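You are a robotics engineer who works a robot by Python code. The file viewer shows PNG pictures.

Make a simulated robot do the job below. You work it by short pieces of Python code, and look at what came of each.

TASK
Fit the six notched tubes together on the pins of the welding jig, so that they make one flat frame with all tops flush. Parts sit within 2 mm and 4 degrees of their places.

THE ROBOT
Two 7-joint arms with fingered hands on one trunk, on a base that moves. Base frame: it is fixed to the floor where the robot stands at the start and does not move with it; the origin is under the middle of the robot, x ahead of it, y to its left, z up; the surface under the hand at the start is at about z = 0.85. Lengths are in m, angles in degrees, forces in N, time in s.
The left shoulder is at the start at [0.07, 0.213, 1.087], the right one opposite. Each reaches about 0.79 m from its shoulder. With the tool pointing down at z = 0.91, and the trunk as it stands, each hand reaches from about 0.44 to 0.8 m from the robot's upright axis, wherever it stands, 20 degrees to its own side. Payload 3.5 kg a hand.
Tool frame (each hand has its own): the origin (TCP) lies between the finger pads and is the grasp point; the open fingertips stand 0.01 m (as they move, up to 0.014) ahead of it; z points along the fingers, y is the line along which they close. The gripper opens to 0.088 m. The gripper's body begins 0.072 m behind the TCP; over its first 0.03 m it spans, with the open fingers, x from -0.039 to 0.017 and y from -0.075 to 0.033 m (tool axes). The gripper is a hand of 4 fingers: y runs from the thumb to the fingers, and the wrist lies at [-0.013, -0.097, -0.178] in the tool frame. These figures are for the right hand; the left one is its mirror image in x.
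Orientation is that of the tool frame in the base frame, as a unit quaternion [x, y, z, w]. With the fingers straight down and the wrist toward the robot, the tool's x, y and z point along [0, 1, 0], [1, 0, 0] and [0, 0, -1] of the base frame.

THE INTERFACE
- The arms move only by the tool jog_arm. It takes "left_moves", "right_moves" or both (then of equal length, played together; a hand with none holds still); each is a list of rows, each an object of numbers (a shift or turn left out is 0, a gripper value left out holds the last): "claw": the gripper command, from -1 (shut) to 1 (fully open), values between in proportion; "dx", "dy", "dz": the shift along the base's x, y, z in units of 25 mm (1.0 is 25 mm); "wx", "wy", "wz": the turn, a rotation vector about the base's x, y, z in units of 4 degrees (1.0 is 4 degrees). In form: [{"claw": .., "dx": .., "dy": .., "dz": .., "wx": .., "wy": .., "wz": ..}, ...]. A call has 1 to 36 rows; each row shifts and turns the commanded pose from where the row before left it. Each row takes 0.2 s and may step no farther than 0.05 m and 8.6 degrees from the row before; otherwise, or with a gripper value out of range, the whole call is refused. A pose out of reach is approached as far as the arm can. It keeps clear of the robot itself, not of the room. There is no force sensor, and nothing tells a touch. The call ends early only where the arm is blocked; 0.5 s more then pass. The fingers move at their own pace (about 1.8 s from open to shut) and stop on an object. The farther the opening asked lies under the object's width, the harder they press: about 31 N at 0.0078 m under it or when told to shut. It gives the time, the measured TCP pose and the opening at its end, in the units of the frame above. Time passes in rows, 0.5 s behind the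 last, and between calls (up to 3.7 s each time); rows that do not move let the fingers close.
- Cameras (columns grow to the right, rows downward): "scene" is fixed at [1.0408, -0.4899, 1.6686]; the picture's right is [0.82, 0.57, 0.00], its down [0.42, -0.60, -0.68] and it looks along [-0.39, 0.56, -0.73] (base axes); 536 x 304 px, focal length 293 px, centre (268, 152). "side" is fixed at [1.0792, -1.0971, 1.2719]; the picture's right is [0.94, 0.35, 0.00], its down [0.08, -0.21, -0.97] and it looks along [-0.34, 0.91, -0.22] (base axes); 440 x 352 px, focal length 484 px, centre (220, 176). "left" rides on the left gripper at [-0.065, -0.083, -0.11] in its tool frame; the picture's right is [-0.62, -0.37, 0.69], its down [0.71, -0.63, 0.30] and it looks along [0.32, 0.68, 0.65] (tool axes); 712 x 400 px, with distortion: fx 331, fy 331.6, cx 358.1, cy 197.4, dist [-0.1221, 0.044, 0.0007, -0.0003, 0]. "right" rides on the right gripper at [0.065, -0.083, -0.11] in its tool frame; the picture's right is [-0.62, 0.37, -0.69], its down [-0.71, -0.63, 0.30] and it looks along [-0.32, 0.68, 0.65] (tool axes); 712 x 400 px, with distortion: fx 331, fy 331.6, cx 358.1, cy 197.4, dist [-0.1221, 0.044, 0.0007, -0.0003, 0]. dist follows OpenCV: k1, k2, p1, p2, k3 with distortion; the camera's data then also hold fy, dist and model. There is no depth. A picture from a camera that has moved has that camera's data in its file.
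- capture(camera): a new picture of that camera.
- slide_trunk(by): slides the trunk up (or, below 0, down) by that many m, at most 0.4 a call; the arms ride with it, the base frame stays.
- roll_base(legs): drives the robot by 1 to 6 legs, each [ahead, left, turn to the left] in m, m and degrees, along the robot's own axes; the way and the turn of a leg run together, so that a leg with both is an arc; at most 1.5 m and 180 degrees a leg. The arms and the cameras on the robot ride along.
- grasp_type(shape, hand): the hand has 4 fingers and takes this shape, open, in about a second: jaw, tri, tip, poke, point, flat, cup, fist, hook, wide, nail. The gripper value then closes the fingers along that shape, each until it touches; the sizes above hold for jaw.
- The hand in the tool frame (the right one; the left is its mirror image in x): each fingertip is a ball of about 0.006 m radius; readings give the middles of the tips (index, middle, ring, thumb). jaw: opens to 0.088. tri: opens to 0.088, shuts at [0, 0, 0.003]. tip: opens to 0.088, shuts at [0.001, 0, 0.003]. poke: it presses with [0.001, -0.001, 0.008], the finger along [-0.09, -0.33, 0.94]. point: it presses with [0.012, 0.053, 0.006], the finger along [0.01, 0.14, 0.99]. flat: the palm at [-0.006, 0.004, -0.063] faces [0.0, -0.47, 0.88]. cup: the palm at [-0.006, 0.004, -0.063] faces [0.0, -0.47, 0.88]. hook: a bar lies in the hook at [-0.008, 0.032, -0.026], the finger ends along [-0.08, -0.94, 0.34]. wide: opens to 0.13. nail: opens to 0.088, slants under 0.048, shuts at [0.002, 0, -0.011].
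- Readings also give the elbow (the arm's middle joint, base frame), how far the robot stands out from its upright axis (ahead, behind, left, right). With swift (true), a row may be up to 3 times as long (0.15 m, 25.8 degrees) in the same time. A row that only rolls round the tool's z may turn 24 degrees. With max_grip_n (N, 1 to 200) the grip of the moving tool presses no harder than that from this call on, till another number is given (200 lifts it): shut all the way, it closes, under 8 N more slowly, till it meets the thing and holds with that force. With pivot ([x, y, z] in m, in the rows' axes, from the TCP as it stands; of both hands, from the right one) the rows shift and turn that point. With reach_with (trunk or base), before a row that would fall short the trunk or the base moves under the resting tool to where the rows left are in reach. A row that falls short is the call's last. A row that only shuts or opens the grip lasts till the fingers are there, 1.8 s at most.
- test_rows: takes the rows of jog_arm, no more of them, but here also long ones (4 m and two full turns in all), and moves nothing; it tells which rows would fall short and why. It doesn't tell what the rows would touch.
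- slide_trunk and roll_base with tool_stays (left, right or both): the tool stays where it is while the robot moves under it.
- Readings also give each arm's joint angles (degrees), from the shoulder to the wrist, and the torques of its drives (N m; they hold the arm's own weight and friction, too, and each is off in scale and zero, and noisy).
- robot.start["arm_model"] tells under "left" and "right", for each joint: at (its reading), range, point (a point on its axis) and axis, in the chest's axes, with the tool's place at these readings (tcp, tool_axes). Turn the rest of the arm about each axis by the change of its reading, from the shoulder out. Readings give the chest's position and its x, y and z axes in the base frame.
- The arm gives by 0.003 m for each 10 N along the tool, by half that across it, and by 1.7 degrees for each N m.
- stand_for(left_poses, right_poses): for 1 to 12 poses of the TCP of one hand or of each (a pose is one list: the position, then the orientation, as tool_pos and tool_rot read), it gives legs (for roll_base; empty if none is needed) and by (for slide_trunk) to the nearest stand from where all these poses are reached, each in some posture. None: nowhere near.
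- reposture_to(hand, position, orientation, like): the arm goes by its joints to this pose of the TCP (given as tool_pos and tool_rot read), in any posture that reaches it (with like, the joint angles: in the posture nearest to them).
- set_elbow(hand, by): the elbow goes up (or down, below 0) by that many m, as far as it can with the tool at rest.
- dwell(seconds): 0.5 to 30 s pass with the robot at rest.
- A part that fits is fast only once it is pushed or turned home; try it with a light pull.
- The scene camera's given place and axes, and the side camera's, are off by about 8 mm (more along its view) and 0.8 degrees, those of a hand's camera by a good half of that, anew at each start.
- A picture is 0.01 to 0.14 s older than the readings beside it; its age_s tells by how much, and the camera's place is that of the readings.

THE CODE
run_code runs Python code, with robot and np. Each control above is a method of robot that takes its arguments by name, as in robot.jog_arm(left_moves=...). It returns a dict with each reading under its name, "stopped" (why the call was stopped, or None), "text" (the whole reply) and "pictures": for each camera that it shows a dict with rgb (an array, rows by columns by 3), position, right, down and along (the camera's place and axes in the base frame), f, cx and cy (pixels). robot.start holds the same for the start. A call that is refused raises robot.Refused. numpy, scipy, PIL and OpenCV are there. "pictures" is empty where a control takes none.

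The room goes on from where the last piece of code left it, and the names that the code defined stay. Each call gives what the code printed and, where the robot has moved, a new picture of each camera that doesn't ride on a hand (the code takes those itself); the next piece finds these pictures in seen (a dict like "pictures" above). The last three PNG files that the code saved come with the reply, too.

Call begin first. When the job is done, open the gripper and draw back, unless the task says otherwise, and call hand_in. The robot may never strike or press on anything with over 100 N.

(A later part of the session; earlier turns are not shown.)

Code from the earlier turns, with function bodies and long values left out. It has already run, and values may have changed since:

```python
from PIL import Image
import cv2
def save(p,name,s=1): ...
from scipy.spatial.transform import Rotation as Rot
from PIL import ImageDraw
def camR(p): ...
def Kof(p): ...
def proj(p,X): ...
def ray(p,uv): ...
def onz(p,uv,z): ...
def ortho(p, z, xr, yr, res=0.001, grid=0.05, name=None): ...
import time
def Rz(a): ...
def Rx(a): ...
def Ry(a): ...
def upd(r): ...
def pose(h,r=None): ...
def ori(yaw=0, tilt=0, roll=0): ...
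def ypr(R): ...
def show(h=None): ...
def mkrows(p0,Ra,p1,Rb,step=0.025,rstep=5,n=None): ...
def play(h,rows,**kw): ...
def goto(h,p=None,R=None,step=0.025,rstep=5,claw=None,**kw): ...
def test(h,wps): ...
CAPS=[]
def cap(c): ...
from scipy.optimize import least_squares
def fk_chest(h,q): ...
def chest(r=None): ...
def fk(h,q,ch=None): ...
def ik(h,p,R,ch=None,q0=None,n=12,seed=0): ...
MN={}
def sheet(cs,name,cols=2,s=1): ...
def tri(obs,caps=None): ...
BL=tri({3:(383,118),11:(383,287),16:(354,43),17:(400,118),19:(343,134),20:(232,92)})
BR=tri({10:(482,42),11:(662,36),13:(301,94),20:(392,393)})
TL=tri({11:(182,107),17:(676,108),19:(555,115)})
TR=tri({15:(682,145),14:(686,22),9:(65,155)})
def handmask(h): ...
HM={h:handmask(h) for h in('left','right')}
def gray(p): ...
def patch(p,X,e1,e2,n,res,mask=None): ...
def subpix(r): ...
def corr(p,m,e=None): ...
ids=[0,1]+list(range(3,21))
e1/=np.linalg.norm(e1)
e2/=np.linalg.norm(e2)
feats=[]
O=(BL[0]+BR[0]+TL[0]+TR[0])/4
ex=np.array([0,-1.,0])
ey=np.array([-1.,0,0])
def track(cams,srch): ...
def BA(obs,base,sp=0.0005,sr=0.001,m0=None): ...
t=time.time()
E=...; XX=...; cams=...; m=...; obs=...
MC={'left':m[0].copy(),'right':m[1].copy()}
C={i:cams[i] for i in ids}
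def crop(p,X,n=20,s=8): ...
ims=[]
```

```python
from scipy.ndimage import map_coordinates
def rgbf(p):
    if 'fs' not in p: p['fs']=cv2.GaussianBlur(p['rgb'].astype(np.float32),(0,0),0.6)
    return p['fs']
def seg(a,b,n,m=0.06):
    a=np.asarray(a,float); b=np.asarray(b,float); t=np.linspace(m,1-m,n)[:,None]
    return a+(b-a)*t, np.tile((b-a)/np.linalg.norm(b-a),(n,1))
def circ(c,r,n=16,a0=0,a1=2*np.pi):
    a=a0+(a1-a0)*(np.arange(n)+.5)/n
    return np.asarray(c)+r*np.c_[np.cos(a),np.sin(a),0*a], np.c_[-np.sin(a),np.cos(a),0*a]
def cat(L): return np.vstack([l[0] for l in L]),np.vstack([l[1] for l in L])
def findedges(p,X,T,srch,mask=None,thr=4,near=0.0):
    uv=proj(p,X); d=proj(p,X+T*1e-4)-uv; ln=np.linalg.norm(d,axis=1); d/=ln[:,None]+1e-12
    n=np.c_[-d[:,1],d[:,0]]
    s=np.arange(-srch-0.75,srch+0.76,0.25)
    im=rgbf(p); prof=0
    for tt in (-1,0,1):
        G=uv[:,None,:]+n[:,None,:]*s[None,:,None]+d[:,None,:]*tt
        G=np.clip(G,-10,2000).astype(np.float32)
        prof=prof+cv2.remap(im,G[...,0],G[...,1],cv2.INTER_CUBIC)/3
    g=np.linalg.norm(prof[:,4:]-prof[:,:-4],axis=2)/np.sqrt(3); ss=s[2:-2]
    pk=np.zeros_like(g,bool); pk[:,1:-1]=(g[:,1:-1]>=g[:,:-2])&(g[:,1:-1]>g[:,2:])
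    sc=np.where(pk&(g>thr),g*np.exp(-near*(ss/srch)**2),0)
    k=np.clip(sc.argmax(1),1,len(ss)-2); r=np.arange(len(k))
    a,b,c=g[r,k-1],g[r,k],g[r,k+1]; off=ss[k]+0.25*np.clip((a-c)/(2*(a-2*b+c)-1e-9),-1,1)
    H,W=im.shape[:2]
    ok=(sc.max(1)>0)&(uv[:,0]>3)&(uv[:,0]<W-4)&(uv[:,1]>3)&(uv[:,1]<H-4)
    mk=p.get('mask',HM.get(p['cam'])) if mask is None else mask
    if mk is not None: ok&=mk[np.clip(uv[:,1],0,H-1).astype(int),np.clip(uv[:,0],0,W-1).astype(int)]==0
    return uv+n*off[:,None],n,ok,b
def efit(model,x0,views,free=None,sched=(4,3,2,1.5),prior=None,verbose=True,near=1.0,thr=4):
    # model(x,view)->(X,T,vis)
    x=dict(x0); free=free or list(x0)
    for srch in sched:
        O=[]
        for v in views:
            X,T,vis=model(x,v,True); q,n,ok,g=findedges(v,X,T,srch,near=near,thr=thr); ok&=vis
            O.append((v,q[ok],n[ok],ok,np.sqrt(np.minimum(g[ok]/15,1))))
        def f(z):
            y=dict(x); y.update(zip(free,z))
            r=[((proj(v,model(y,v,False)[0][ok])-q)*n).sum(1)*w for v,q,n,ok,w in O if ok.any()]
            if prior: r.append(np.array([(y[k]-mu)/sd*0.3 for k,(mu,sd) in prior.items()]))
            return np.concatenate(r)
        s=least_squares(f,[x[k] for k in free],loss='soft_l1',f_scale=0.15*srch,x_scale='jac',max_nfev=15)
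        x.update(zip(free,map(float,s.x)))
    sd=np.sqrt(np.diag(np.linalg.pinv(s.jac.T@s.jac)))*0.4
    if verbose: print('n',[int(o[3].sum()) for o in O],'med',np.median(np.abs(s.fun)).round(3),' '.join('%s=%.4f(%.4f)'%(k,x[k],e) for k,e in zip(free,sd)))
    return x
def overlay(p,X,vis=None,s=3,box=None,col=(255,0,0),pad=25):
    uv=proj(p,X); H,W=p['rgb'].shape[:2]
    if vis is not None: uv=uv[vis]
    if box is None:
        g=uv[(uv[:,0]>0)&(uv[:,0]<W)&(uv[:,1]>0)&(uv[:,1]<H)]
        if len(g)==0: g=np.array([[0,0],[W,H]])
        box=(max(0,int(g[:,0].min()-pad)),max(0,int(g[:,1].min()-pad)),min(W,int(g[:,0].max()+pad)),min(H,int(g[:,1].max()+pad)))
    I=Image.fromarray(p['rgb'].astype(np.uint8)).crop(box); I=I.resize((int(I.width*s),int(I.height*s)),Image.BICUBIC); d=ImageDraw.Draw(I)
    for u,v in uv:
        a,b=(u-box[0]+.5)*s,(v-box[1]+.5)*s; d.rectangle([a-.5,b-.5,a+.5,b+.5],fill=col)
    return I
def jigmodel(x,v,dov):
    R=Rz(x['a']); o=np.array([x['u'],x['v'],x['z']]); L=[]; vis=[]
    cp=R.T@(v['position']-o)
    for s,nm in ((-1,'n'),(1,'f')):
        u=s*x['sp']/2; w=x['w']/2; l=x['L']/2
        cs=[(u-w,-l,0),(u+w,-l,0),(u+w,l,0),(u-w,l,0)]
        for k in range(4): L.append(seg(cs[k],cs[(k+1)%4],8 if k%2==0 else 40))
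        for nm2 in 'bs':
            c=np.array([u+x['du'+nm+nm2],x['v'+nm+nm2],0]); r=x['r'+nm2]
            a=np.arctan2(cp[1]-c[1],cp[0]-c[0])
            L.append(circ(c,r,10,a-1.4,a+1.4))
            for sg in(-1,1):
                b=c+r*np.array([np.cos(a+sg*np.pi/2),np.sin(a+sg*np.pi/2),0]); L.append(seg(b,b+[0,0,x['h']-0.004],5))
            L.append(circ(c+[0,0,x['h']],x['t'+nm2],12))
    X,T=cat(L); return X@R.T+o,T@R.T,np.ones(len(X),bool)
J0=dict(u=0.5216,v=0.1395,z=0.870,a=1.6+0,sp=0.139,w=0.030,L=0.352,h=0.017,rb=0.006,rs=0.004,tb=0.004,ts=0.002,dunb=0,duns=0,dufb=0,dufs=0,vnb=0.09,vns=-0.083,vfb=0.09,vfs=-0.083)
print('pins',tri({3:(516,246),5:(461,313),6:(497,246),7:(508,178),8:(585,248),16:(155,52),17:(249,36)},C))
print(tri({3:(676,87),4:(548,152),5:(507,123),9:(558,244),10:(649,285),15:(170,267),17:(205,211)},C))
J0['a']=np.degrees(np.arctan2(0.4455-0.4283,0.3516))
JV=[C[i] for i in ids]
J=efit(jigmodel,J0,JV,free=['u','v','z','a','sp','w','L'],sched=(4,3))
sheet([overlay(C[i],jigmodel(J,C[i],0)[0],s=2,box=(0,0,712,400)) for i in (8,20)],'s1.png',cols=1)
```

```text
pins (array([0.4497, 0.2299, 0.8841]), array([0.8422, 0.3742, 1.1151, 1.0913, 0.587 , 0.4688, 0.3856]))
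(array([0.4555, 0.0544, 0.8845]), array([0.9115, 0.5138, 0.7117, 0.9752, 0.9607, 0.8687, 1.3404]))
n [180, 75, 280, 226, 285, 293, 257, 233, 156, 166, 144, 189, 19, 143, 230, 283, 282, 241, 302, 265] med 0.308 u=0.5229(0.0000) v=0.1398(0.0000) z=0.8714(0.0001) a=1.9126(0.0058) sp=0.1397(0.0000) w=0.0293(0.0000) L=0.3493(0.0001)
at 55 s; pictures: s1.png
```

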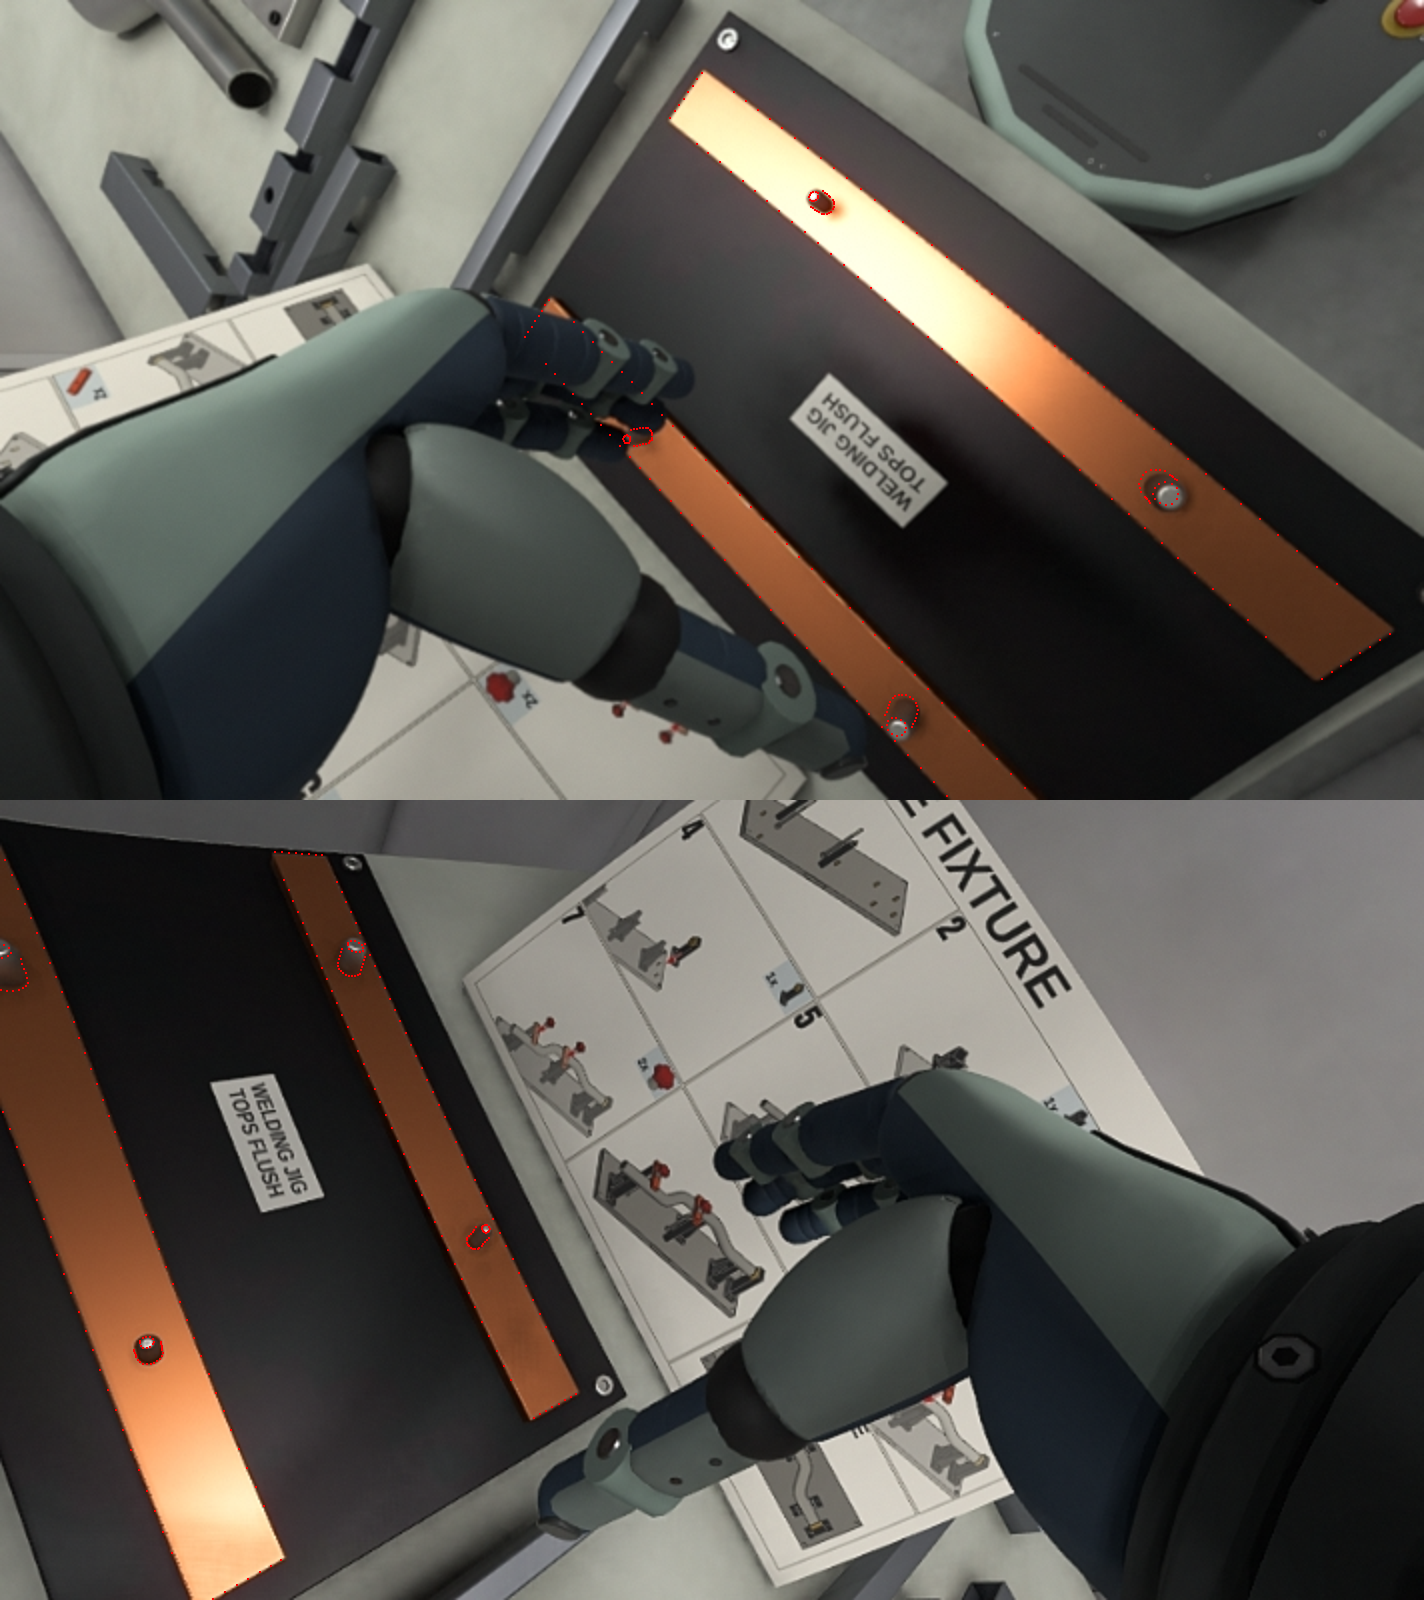

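```python
J.update(vnb=0.0925,vfb=0.0925,h=0.014)
J=efit(jigmodel,J,JV,sched=(3,2,1.5,1.2))
RJ=Rz(J['a']); OJ=np.array([J['u'],J['v'],J['z']])
PIN={nm+n2:OJ+RJ@np.array([s*J['sp']/2+J['du'+nm+n2],J['v'+nm+n2],0]) for s,nm in((-1,'n'),(1,'f')) for n2 in 'bs'}
print(PIN)
def capc(h,wait=0.0):
    if wait: upd(robot.dwell(seconds=wait))
    c=cap(h); q=corr(c,MC[h]); C[c['id']]=q; return q
views=[([0.50,-0.15,1.08],ori(30,20)),([0.56,-0.22,1.04],ori(30,25)),([0.56,-0.33,1.08],ori(50,25)),([0.62,-0.32,1.08],ori(0,25)),([0.68,-0.33,1.08],ori(-20,20)),([0.66,-0.42,1.10],ori(0,20))]
print(test('right',views)[:400])
V2=[]
for p,R in views:
    goto('right',p,R); V2.append(capc('right',0.5))
show('right')
sheet(V2,'s1.png')
```

```text
n [179, 75, 279, 225, 282, 290, 257, 234, 156, 166, 144, 189, 19, 143, 228, 282, 278, 241, 299, 261] med 0.197 u=0.5230(0.0000) v=0.1397(0.0000) z=0.8709(0.0001) a=1.9020(0.0101) sp=0.1399(0.0000) w=0.0293(0.0000) L=0.3494(0.0001) h=0.0169(0.0001) rb=0.0059(0.0000) rs=0.0038(0.0000) tb=0.0039(0.0000) ts=0.0016(0.0000) dunb=0.0001(0.0000) duns=0.0000(0.0000) dufb=0.0005(0.0001) dufs=0.0002(0.0001) vnb=0.0920(0.0001) vns=-0.0832(0.0000) vfb=0.0919(0.0001) vfs=-0.0832(0.0001)
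{'nb': array([0.4501, 0.2294, 0.8709]), 'ns': array([0.4559, 0.0542, 0.8709]), 'fb': array([0.5903, 0.2339, 0.8709]), 'fs': array([0.5959, 0.0589, 0.8709])}
right hand would fall short: row 5, 6 (row 5: the arm is stretched; short by 0.008 m and 2.0 degrees; no clear posture reaches the last pose from here; it does with the base 0.1 m ahead and 0.0 to the left; it does with the tool turned by [10.0, -28.0, 0.0] degrees about the base axes; with reach_with the robot looks for a place from which the rows are in reach)
right fingertips at the last pose, 
goto err [ 0.019   0.0897 -0.0218] 20.094908212591285
right [ 0.679  -0.3302  1.0782] ypr [-20.24  19.78  -0.45] w 0.0875 q [105.0, 10.8, -5.8, 11.2, -0.1, -76.4, 8.5] elb [ 0.353 -0.271  1.236]
base [-0.0015 -0.002 ] -0.10000000000000142 chest z 1.1859 t 69.3
at 69 s; pictures: scene, side, s1.png
```

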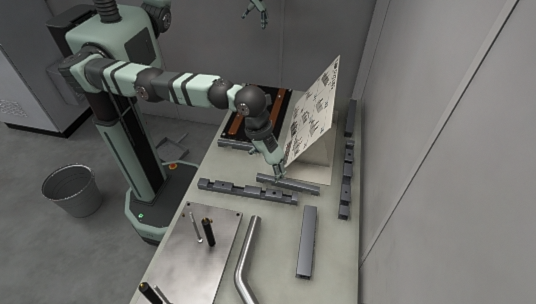

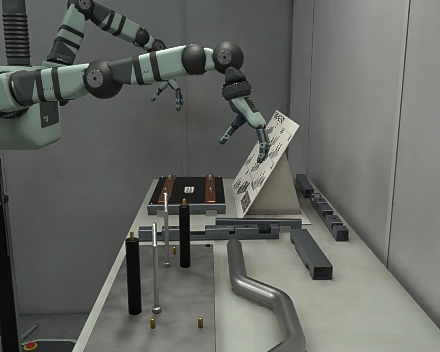

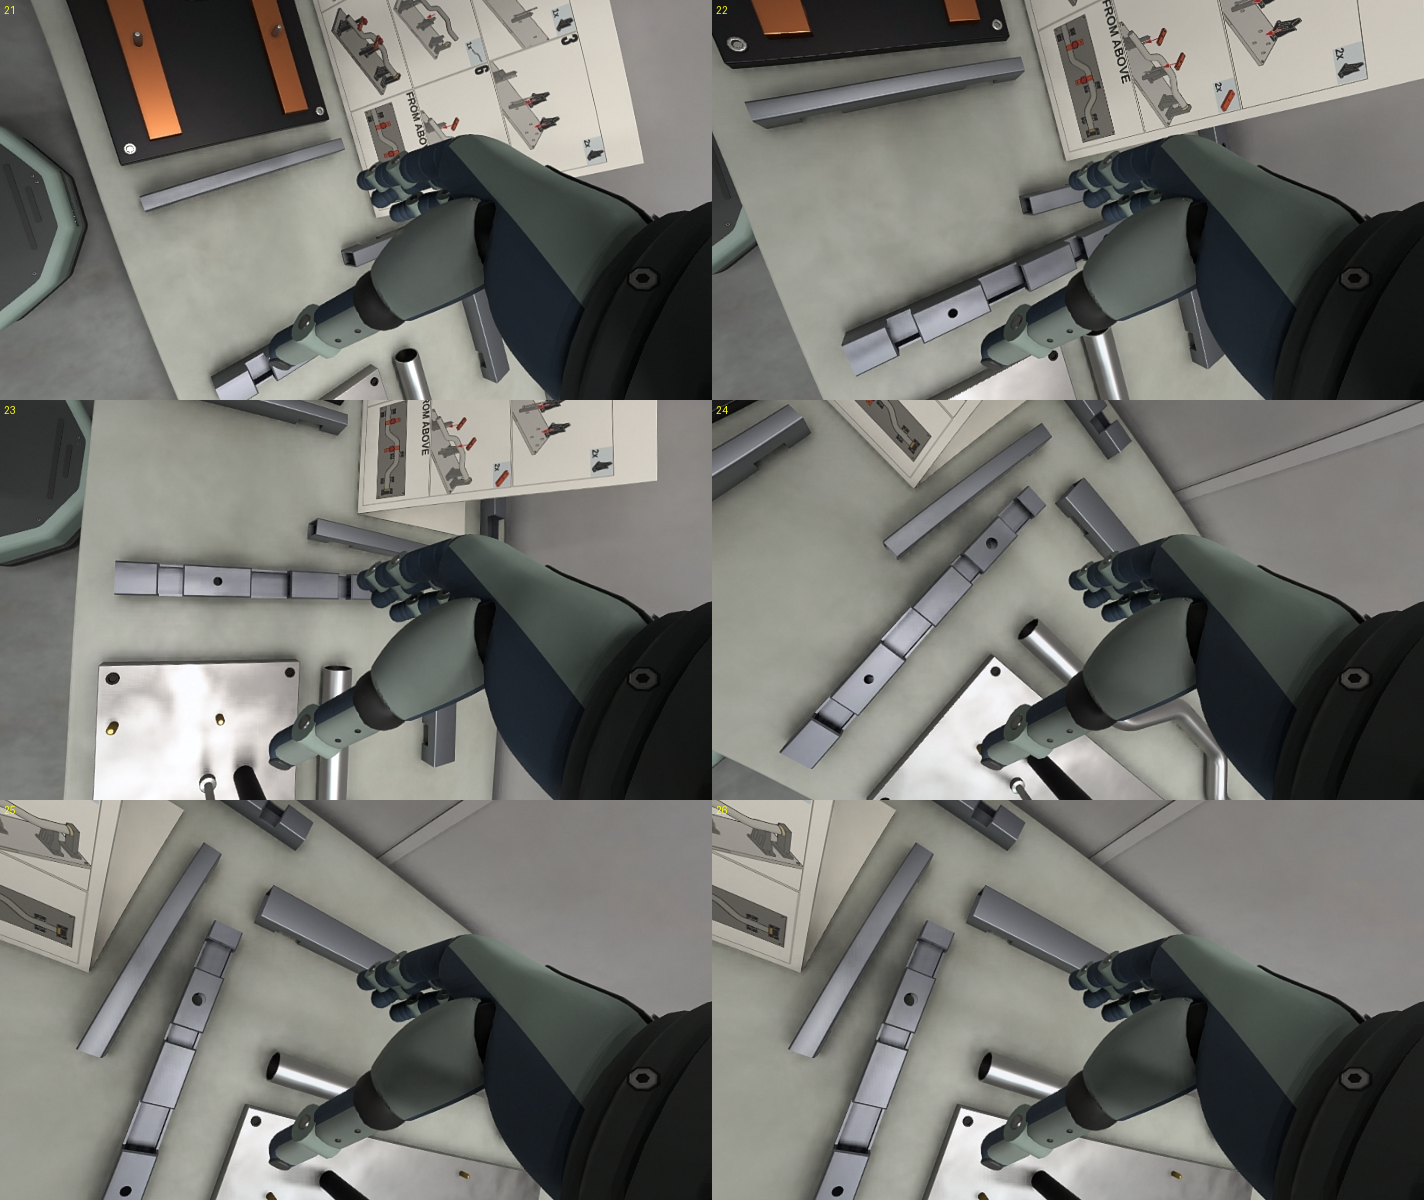

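```python
for i in range(21,27):
    print(i)
print('small hole',tri({13:(277,246),22:(241,313),23:(218,181),24:(157,279),25:(125,391)},C))
print('big hole',tri({13:(361,139),24:(280,143),25:(199,199)},C))
print('stand corner',tri({13:(301,94),22:(355,160),23:(358,112),24:(202,87),25:(89,171)},C))
sheet([ortho(C[24],0.875,(0.40,0.98),(-0.55,-0.02),res=0.0007),ortho(C[25],0.875,(0.40,0.98),(-0.55,-0.02),res=0.0007),ortho(C[23],0.875,(0.40,0.98),(-0.55,-0.02),res=0.0007),ortho(C[13],0.875,(0.40,0.98),(-0.55,-0.02),res=0.0007)],'s1.png')
```

```text
21
22
23
24
25
26
small hole (array([ 0.5202, -0.2899,  0.879 ]), array([0.7559, 0.9373, 1.0665, 0.423 , 1.2626]))
big hole (array([ 0.6949, -0.2781,  0.8782]), array([0.6471, 0.5947, 0.748 ]))
stand corner (array([ 0.6796, -0.1847,  0.8571]), array([2.0012, 0.1967, 2.2818, 0.7745, 1.1276]))
at 69 s; pictures: s1.png
```

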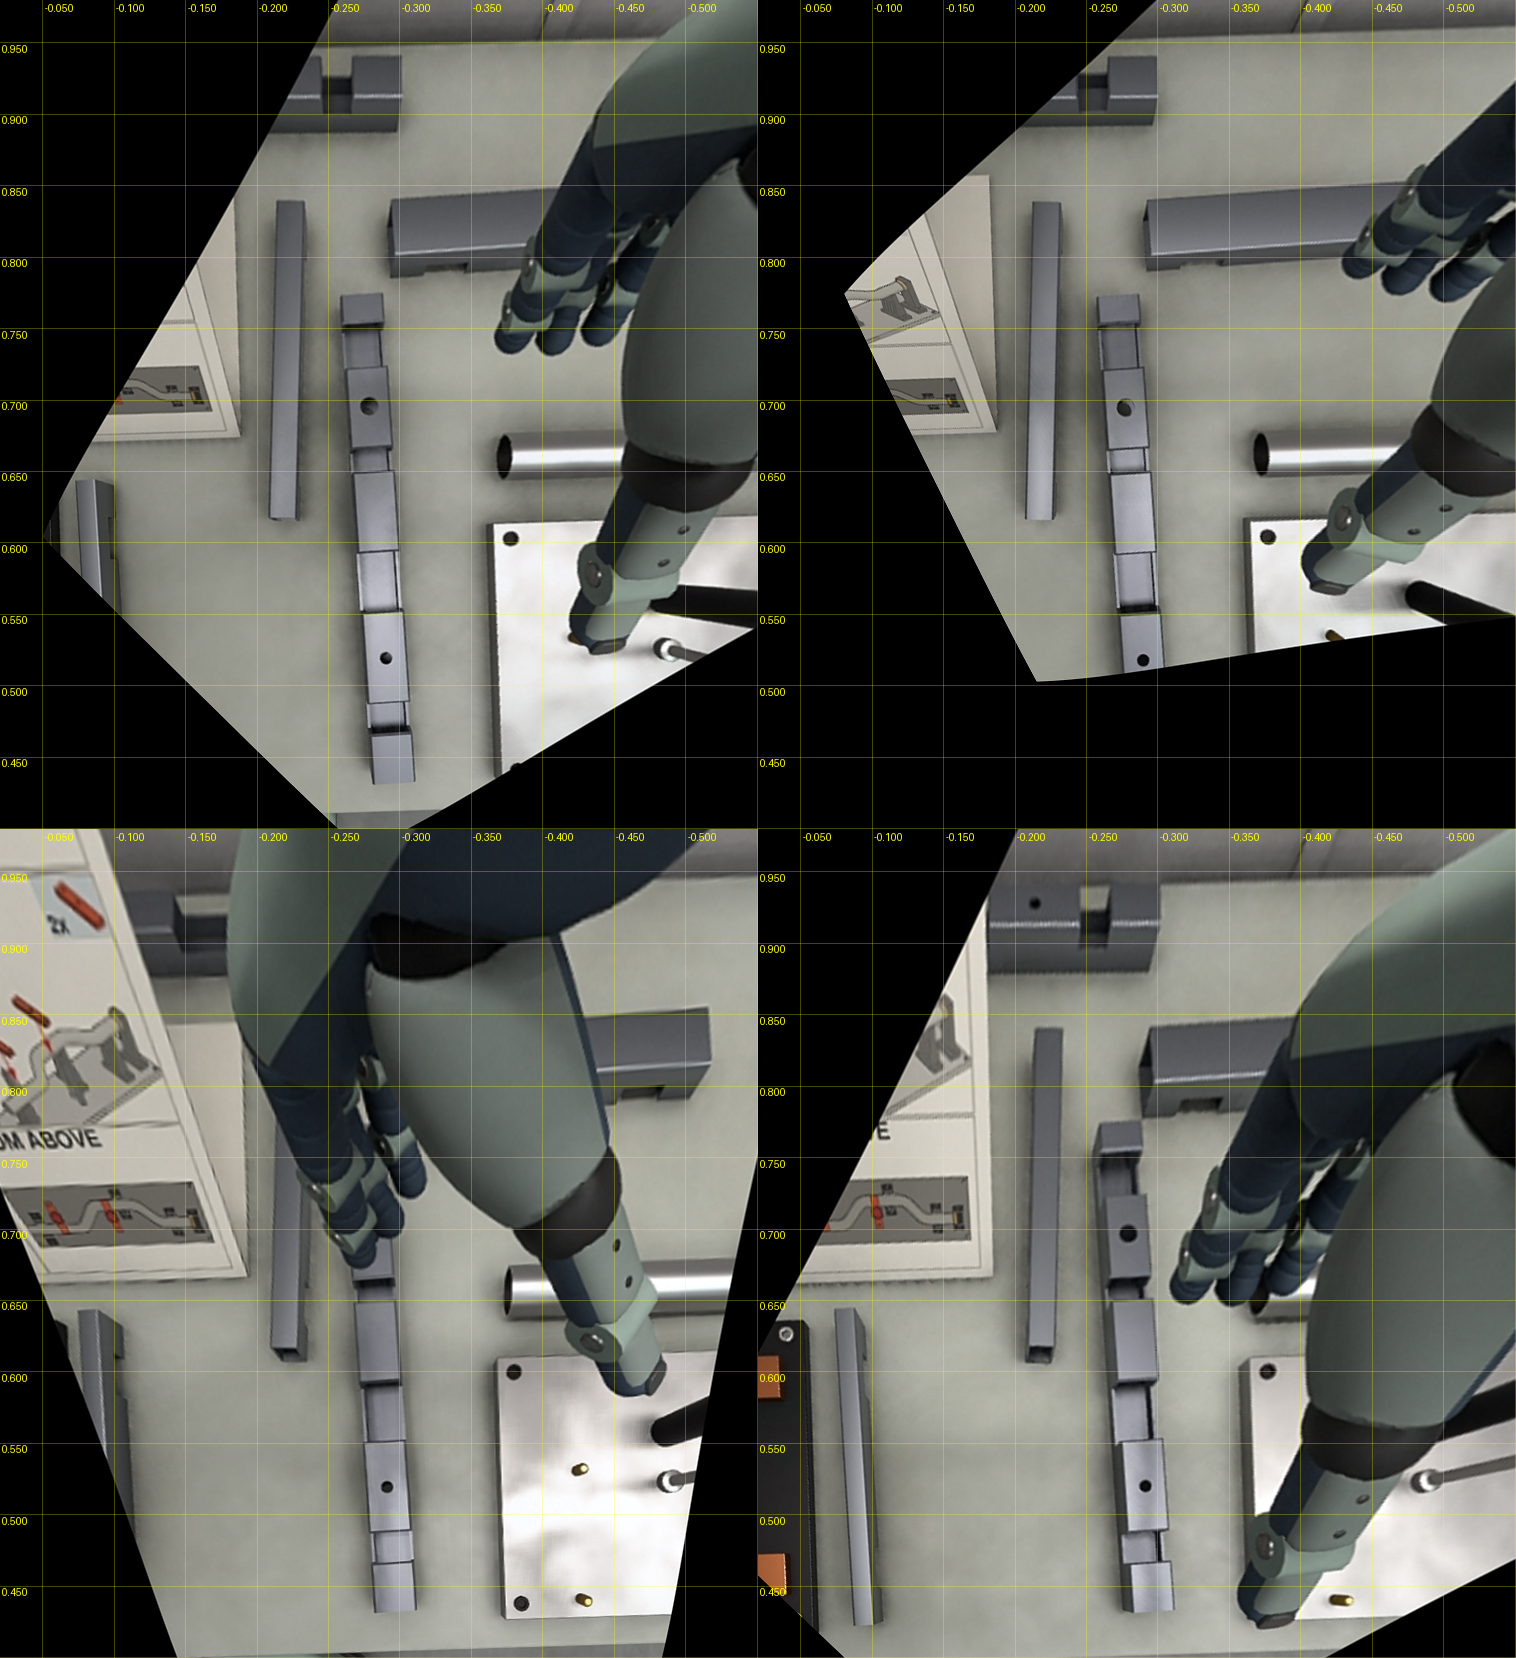

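```python
def tpose(x):
    return np.array([x['u'],x['v'],x['z']]), Rz(x['a'])@Ry(x.get('p',0))@Rx(x.get('r',0))
def rayhit(o,X,boxes):
    # True where segment X->o passes through a box
    d=o-X; hit=np.zeros(len(X),bool)
    for lo,hi in boxes:
        with np.errstate(divide='ignore',invalid='ignore'):
            t1=(np.array(lo)+2e-4-X)/d; t2=(np.array(hi)-2e-4-X)/d
        a=np.minimum(t1,t2).max(1); b=np.maximum(t1,t2).min(1)
        hit|=(b>np.maximum(a,0))&(a<1)
    return hit
def tubeboxes(x):
    L=x['L']/2; w=x['W']/2; H=x['H']; nd=x['nd']
    ns=sorted((x['c%d'%k]-x['w%d'%k]/2,x['c%d'%k]+x['w%d'%k]/2) for k in range(4) if 'c%d'%k in x)
    xs=[-L]+[e for n in ns for e in n]+[L]; B=[((xs[k],-w,-H),(xs[k+1],w,0)) for k in range(0,len(xs),2)]
    B.append(((-L,-w,-H),(L,w,-nd)) if 'hb' in x else ((-L,-w,-H+nd),(L,w,0)))
    return B,xs
OCC=[]
def tubemodel(x,v,dov):
    o,R=tpose(x); L=x['L']/2; w=x['W']/2; H=x['H']; nd=x['nd']; B,xs=tubeboxes(x); E=[]; rail='hb' in x
    zn,zf,zb=(0,-H,-nd) if rail else (-H,0,-H+nd)
    for s in(-1,1):
        E.append(seg((-L,s*w,zf),(L,s*w,zf),60 if not rail else 40,0.02))
        for k in range(0,len(xs),2): E.append(seg((xs[k],s*w,zn),(xs[k+1],s*w,zn),12 if rail else (16 if k==2 else 3),0.1))
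        for k in range(1,len(xs)-1,2):
            E.append(seg((xs[k],s*w,zb),(xs[k+1],s*w,zb),4,0.2))
            for e in (k,k+1): E.append(seg((xs[e],s*w,zb),(xs[e],s*w,zn),4,0.2))
        for e in(-L,L): E.append(seg((e,s*w,0),(e,s*w,-H),6,0.15))
    for e in (xs if rail else [-L,L]): E.append(seg((e,-w,0),(e,w,0),10,0.15))
    for e in(-L,L): E.append(seg((e,-w,-H),(e,w,-H),4,0.2))
    if rail:
        E.append(circ((x['hb'],0,0),x['rb'],20)); E.append(circ((x['hs'],0,0),x['rs'],16))
    X,T=cat(E); Xw=X@R.T+o; vis=None
    if dov:
        vis=~rayhit(R.T@(v['position']-o),X,B)
        for y in v.get('occ',OCC):
            if y.get('name')==x.get('name'): continue
            o2,R2=tpose(y); vis&=~rayhit(R2.T@(v['position']-o2),(Xw-o2)@R2,y['boxes'] if 'boxes' in y else tubeboxes(y)[0])
    return Xw,T@R.T,vis
def ovl(x,vs,name='s1.png',s=2.5,cols=2,model=None,box=None):
    ims=[]
    for v in vs:
        X,T,vis=(model or tubemodel)(x,v,True); ims.append(overlay(v,X,vis,s=s,box=box))
    sheet(ims,name,cols=cols)
# drawing stand as a thin tilted box
BOARD=dict(name='board',u=0.6705,v=0.028,z=0.856,a=2.3,p=-61.0,r=0,boxes=[((0,-0.212,-0.003),(0.298,0.212,0))])
OCC[:]=[BOARD]
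R1=dict(name='R1',u=0.603,v=-0.2845,z=0.879,a=3.85,L=0.34,W=0.03,H=0.03,nd=0.015,c0=-0.125,w0=0.022,c1=-0.031,w1=0.042,c2=0.055,w2=0.017,c3=0.134,w3=0.032,hb=0.092,hs=-0.083,rb=0.0065,rs=0.0045)
vs=[C[i] for i in (13,22,23,24,25)]
R1=efit(tubemodel,R1,vs,free=[k for k in R1 if k!='name'],sched=(3,2,1.5,1.2))
ovl(R1,vs[:1]+vs[2:],'s1.png',s=2.5)
TA=dict(name='A',u=0.531,v=-0.085,z=0.879,a=3.6,L=0.22,W=0.015,H=0.03,nd=0.015,c0=-0.07,w0=0.032,c1=0.07,w1=0.032)
vsA=[C[i] for i in (1,9,10,13,14,17,19,21,22,7,8)]
ovl(TA,[C[i] for i in (13,22,10,8)],'s2.png')
```

```text
n [379, 208, 234, 374, 281] med 0.355 u=0.6029(0.0001) v=-0.2843(0.0000) z=0.8787(0.0002) a=3.9136(0.0161) L=0.3404(0.0002) W=0.0280(0.0001) H=0.0313(0.0006) nd=0.0177(0.0004) c0=-0.1251(0.0001) w0=0.0229(0.0001) c1=-0.0307(0.0001) w1=0.0422(0.0001) c2=0.0541(0.0001) w2=0.0171(0.0002) c3=0.1336(0.0002) w3=0.0311(0.0003) hb=0.0921(0.0001) hs=-0.0831(0.0002) rb=0.0061(0.0001) rs=0.0040(0.0001)
at 69 s; pictures: s1.png, s2.png
```

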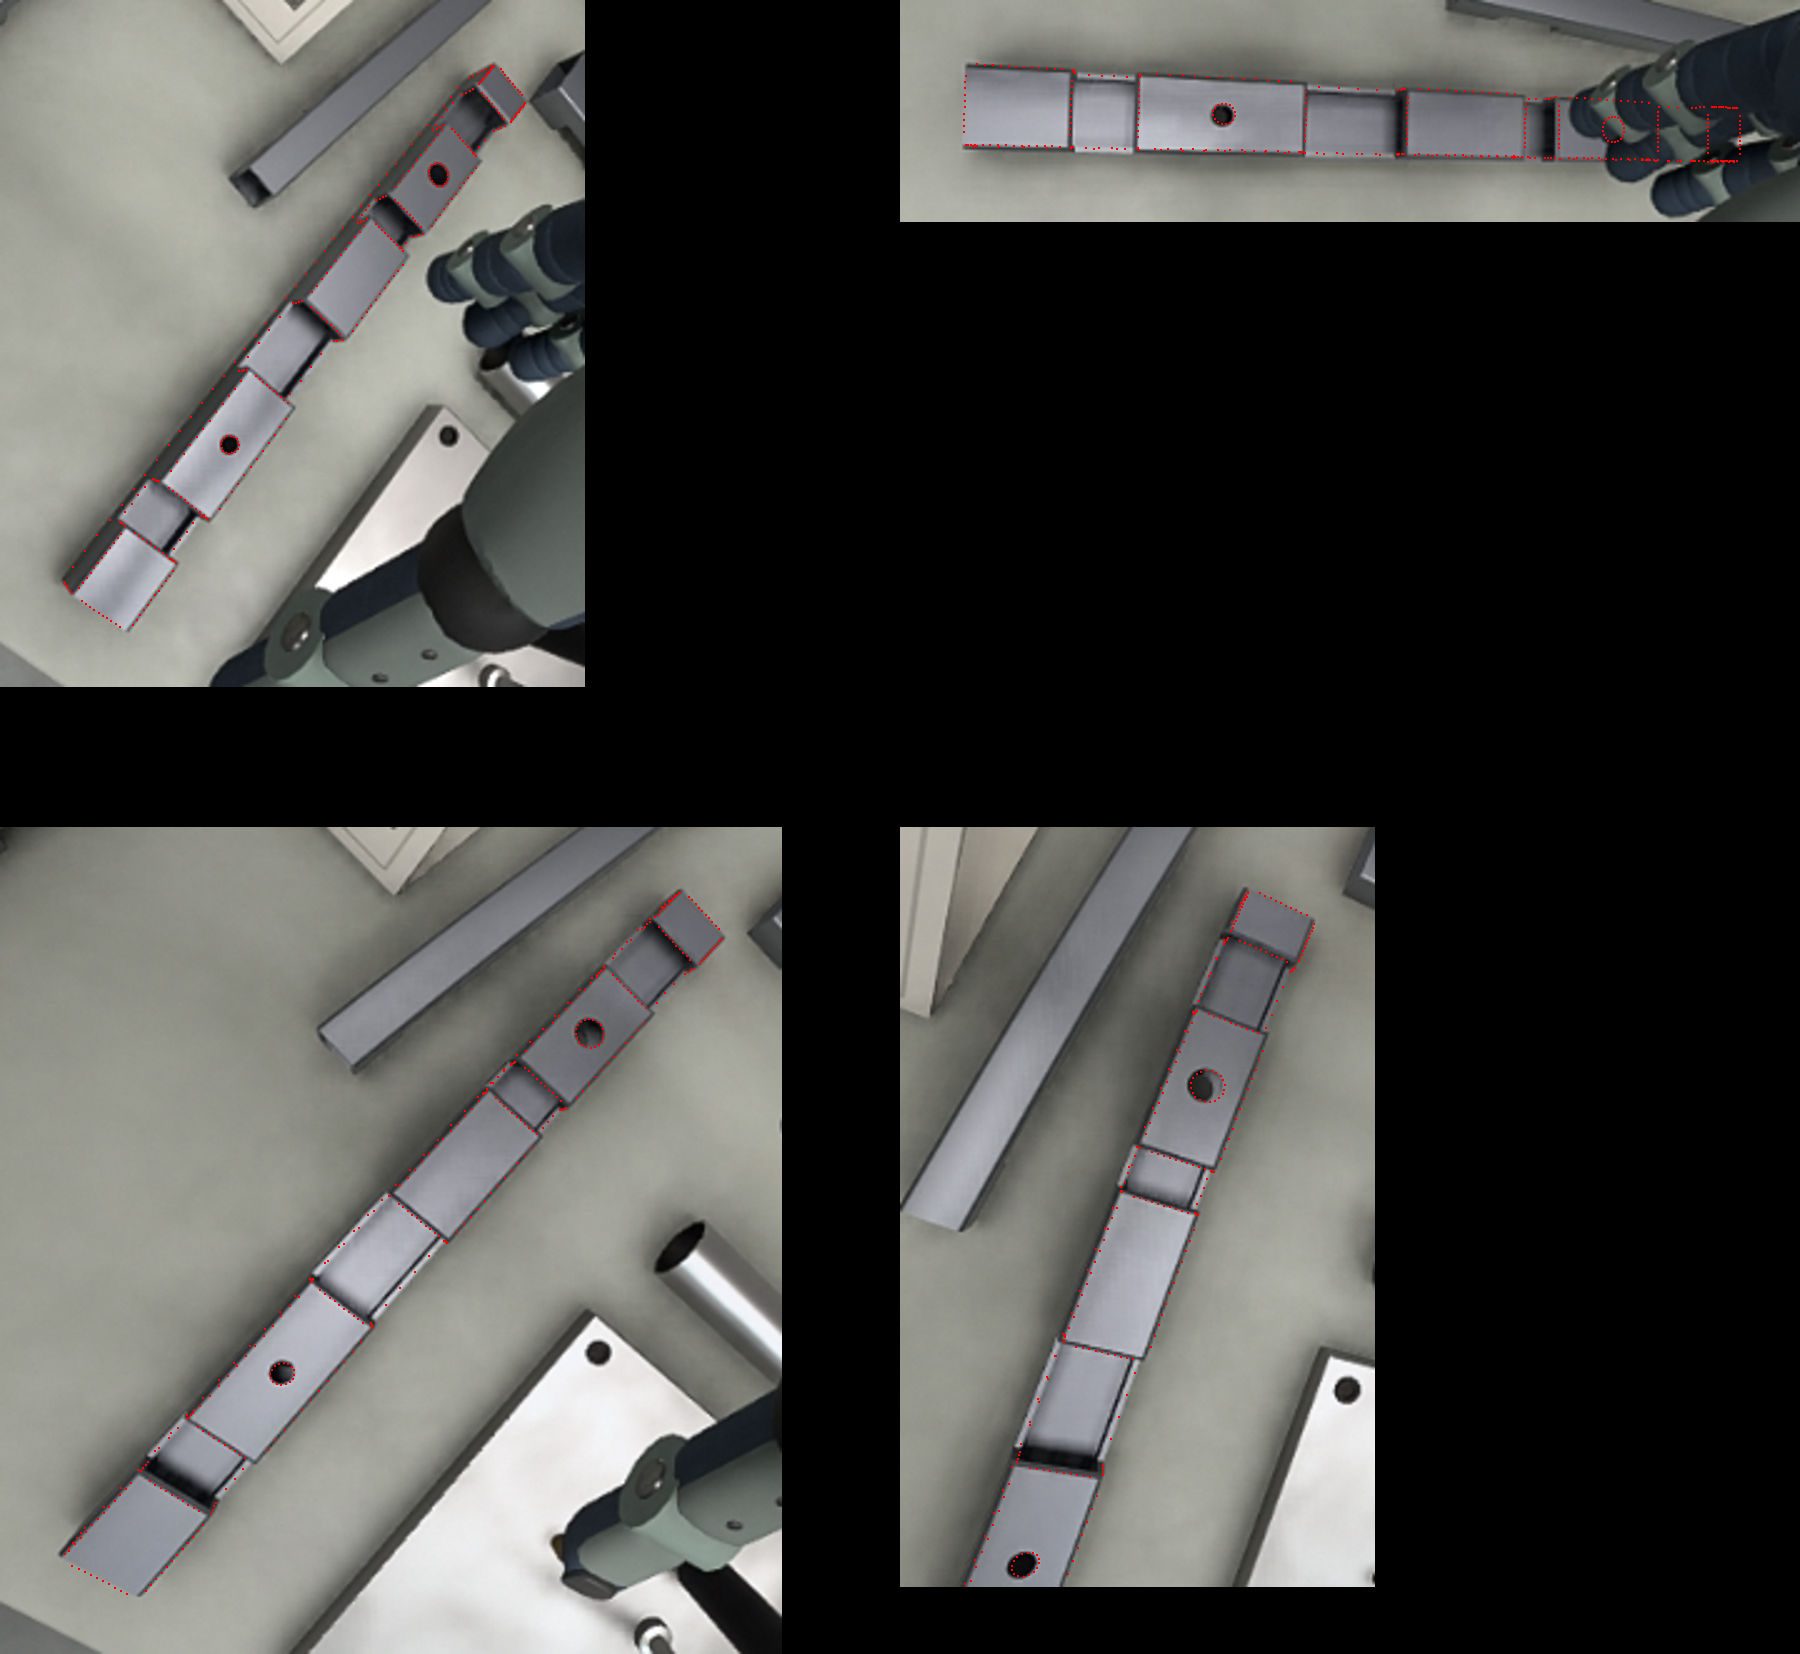

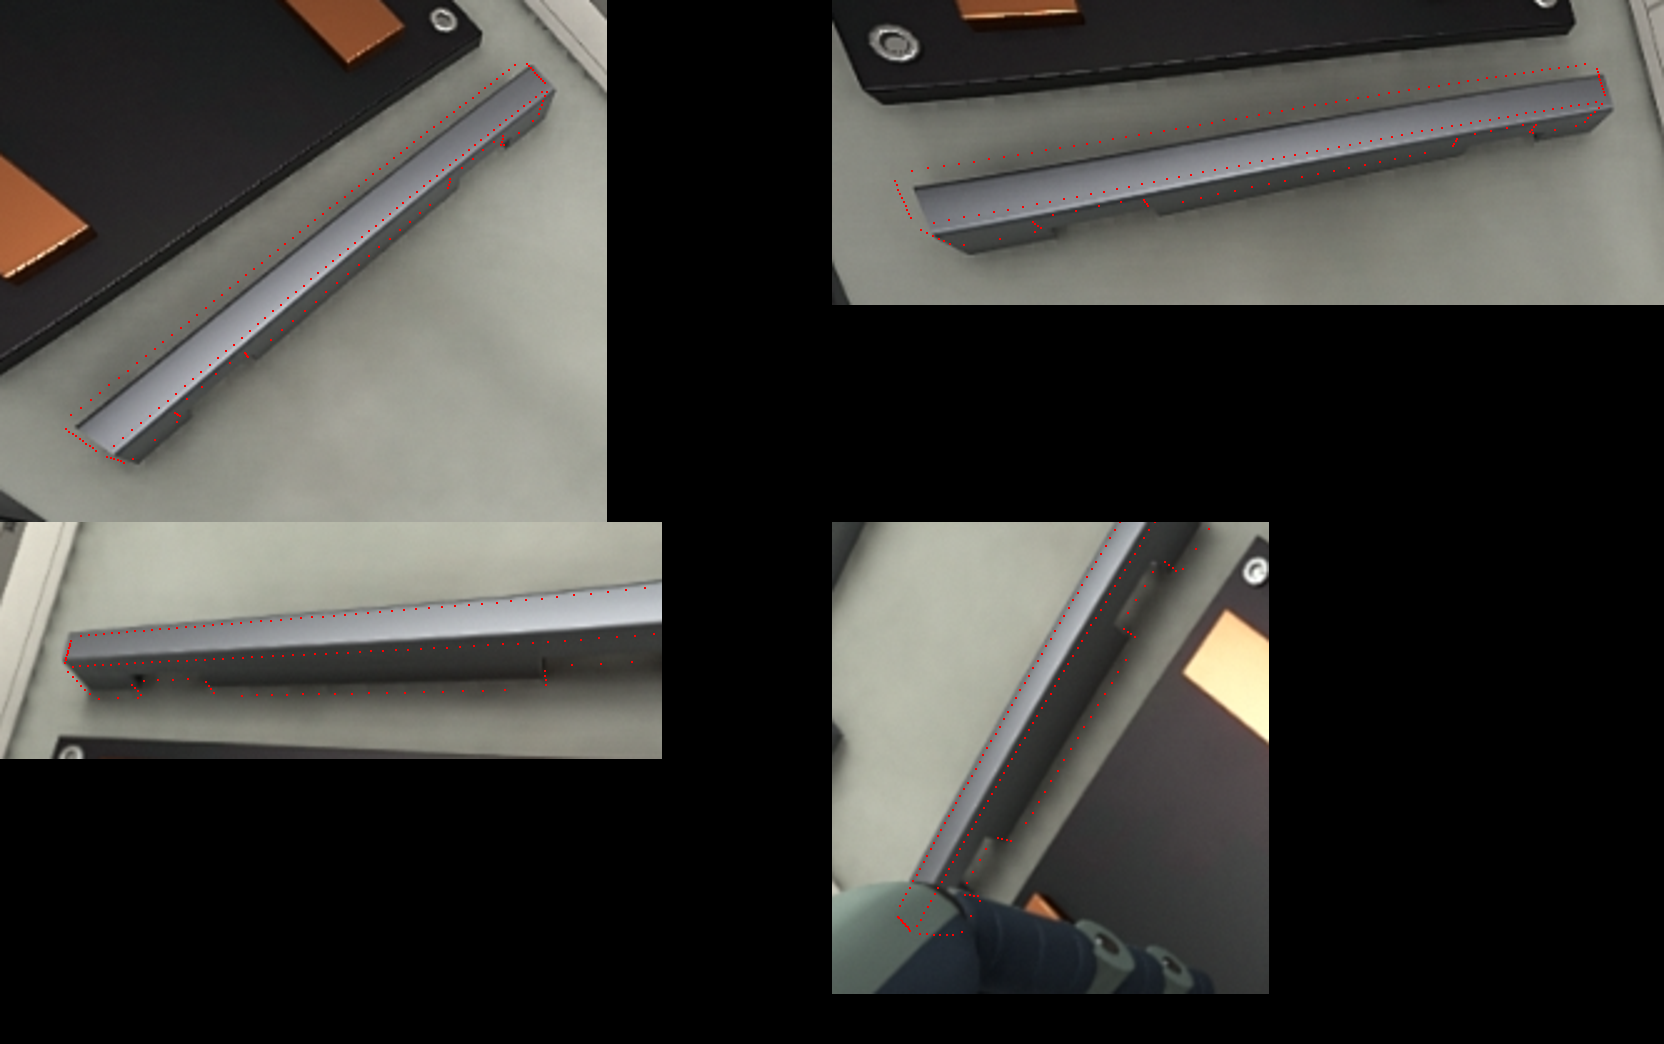

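```python
TA.update(u=0.532,v=-0.0875,a=4.2)
vsA=[C[i] for i in (1,9,10,13,14,17,19,21,22,7,8)]
TA=efit(tubemodel,TA,vsA,free=['u','v','a'],sched=(4,3))
TA=efit(tubemodel,TA,vsA,free=[k for k in TA if k!='name'],sched=(3,2,1.5))
TB=dict(name='B',u=0.727,v=-0.2205,z=0.879,a=-1.2,L=0.22,W=0.02,H=0.03,nd=0.015,c0=-0.07,w0=0.032,c1=0.07,w1=0.032)
vsB=[C[i] for i in (13,22,23,24,25,1)]
TB=efit(tubemodel,TB,vsB,free=['u','v','a'],sched=(4,3))
TB=efit(tubemodel,TB,vsB,free=['u','v','a','z','L','W'],sched=(3,2,1.5))
TC=dict(name='C',u=0.826,v=-0.40,z=0.879,a=94,L=0.22,W=0.04,H=0.03,nd=0.015,c0=-0.07,w0=0.032,c1=0.07,w1=0.032)
vsC=[C[i] for i in (13,21,22,23,24,25,9,8)]
TC=efit(tubemodel,TC,vsC,free=['u','v','a'],sched=(4,3))
TC=efit(tubemodel,TC,vsC,free=['u','v','a','z','L','W'],sched=(3,2,1.5))
R1.update(W=0.03,H=0.03,nd=0.015,L=0.34,c0=-0.125,w0=0.022,c1=-0.0308,w1=0.042,c2=0.0541,w2=0.017,c3=0.1336,w3=0.032)
R2=dict(R1,name='R2',u=0.922,v=-0.129,a=90)
vsR=[C[i] for i in (13,24,25,23)]
R2=efit(tubemodel,R2,vsR,free=['u','v','a'],sched=(4,3,2),prior={'a':(90,1)})
ims=[]
for x,i in ((TA,22),(TA,10),(TB,13),(TB,25),(TC,25),(TC,23),(R2,13),(R2,25)):
    X,T,vis=tubemodel(x,C[i],True); ims.append(overlay(C[i],X,vis,s=2.2))
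sheet(ims,'s1.png',cols=2)
```

```text
n [188, 157, 148, 195, 190, 144, 141, 200, 193, 174, 126] med 0.584 u=0.5332(0.0000) v=-0.0881(0.0000) a=3.5677(0.0164)
n [181, 153, 146, 195, 185, 145, 144, 200, 178, 175, 124] med 0.397 u=0.5334(0.0001) v=-0.0882(0.0000) z=0.8781(0.0001) a=3.4326(0.0197) L=0.2207(0.0001) W=0.0127(0.0000) H=0.0303(0.0002) nd=0.0149(0.0003) c0=-0.0704(0.0002) w0=0.0310(0.0003) c1=0.0708(0.0002) w1=0.0303(0.0005)
n [208, 58, 104, 206, 191, 186] med 0.512 u=0.7271(0.0001) v=-0.2206(0.0000) a=-1.0643(0.0242)
n [208, 58, 101, 205, 178, 187] med 0.404 u=0.7272(0.0001) v=-0.2207(0.0000) a=-1.0108(0.0267) z=0.8785(0.0001) L=0.2205(0.0002) W=0.0186(0.0001)
n [82, 94, 59, 65, 92, 128, 187, 187] med 0.405 u=0.8261(0.0000) v=-0.4036(0.0001) a=93.7681(0.0376)
n [82, 95, 56, 65, 92, 121, 186, 185] med 0.264 u=0.8278(0.0001) v=-0.4054(0.0001) a=94.0753(0.0420) z=0.8773(0.0001) L=0.2231(0.0003) W=0.0393(0.0001)
n [129, 98, 86, 45] med 0.444 u=0.9224(0.0003) v=-0.1299(0.0001) a=90.3891(0.1256)
at 69 s; pictures: none, as the robot has not moved
```

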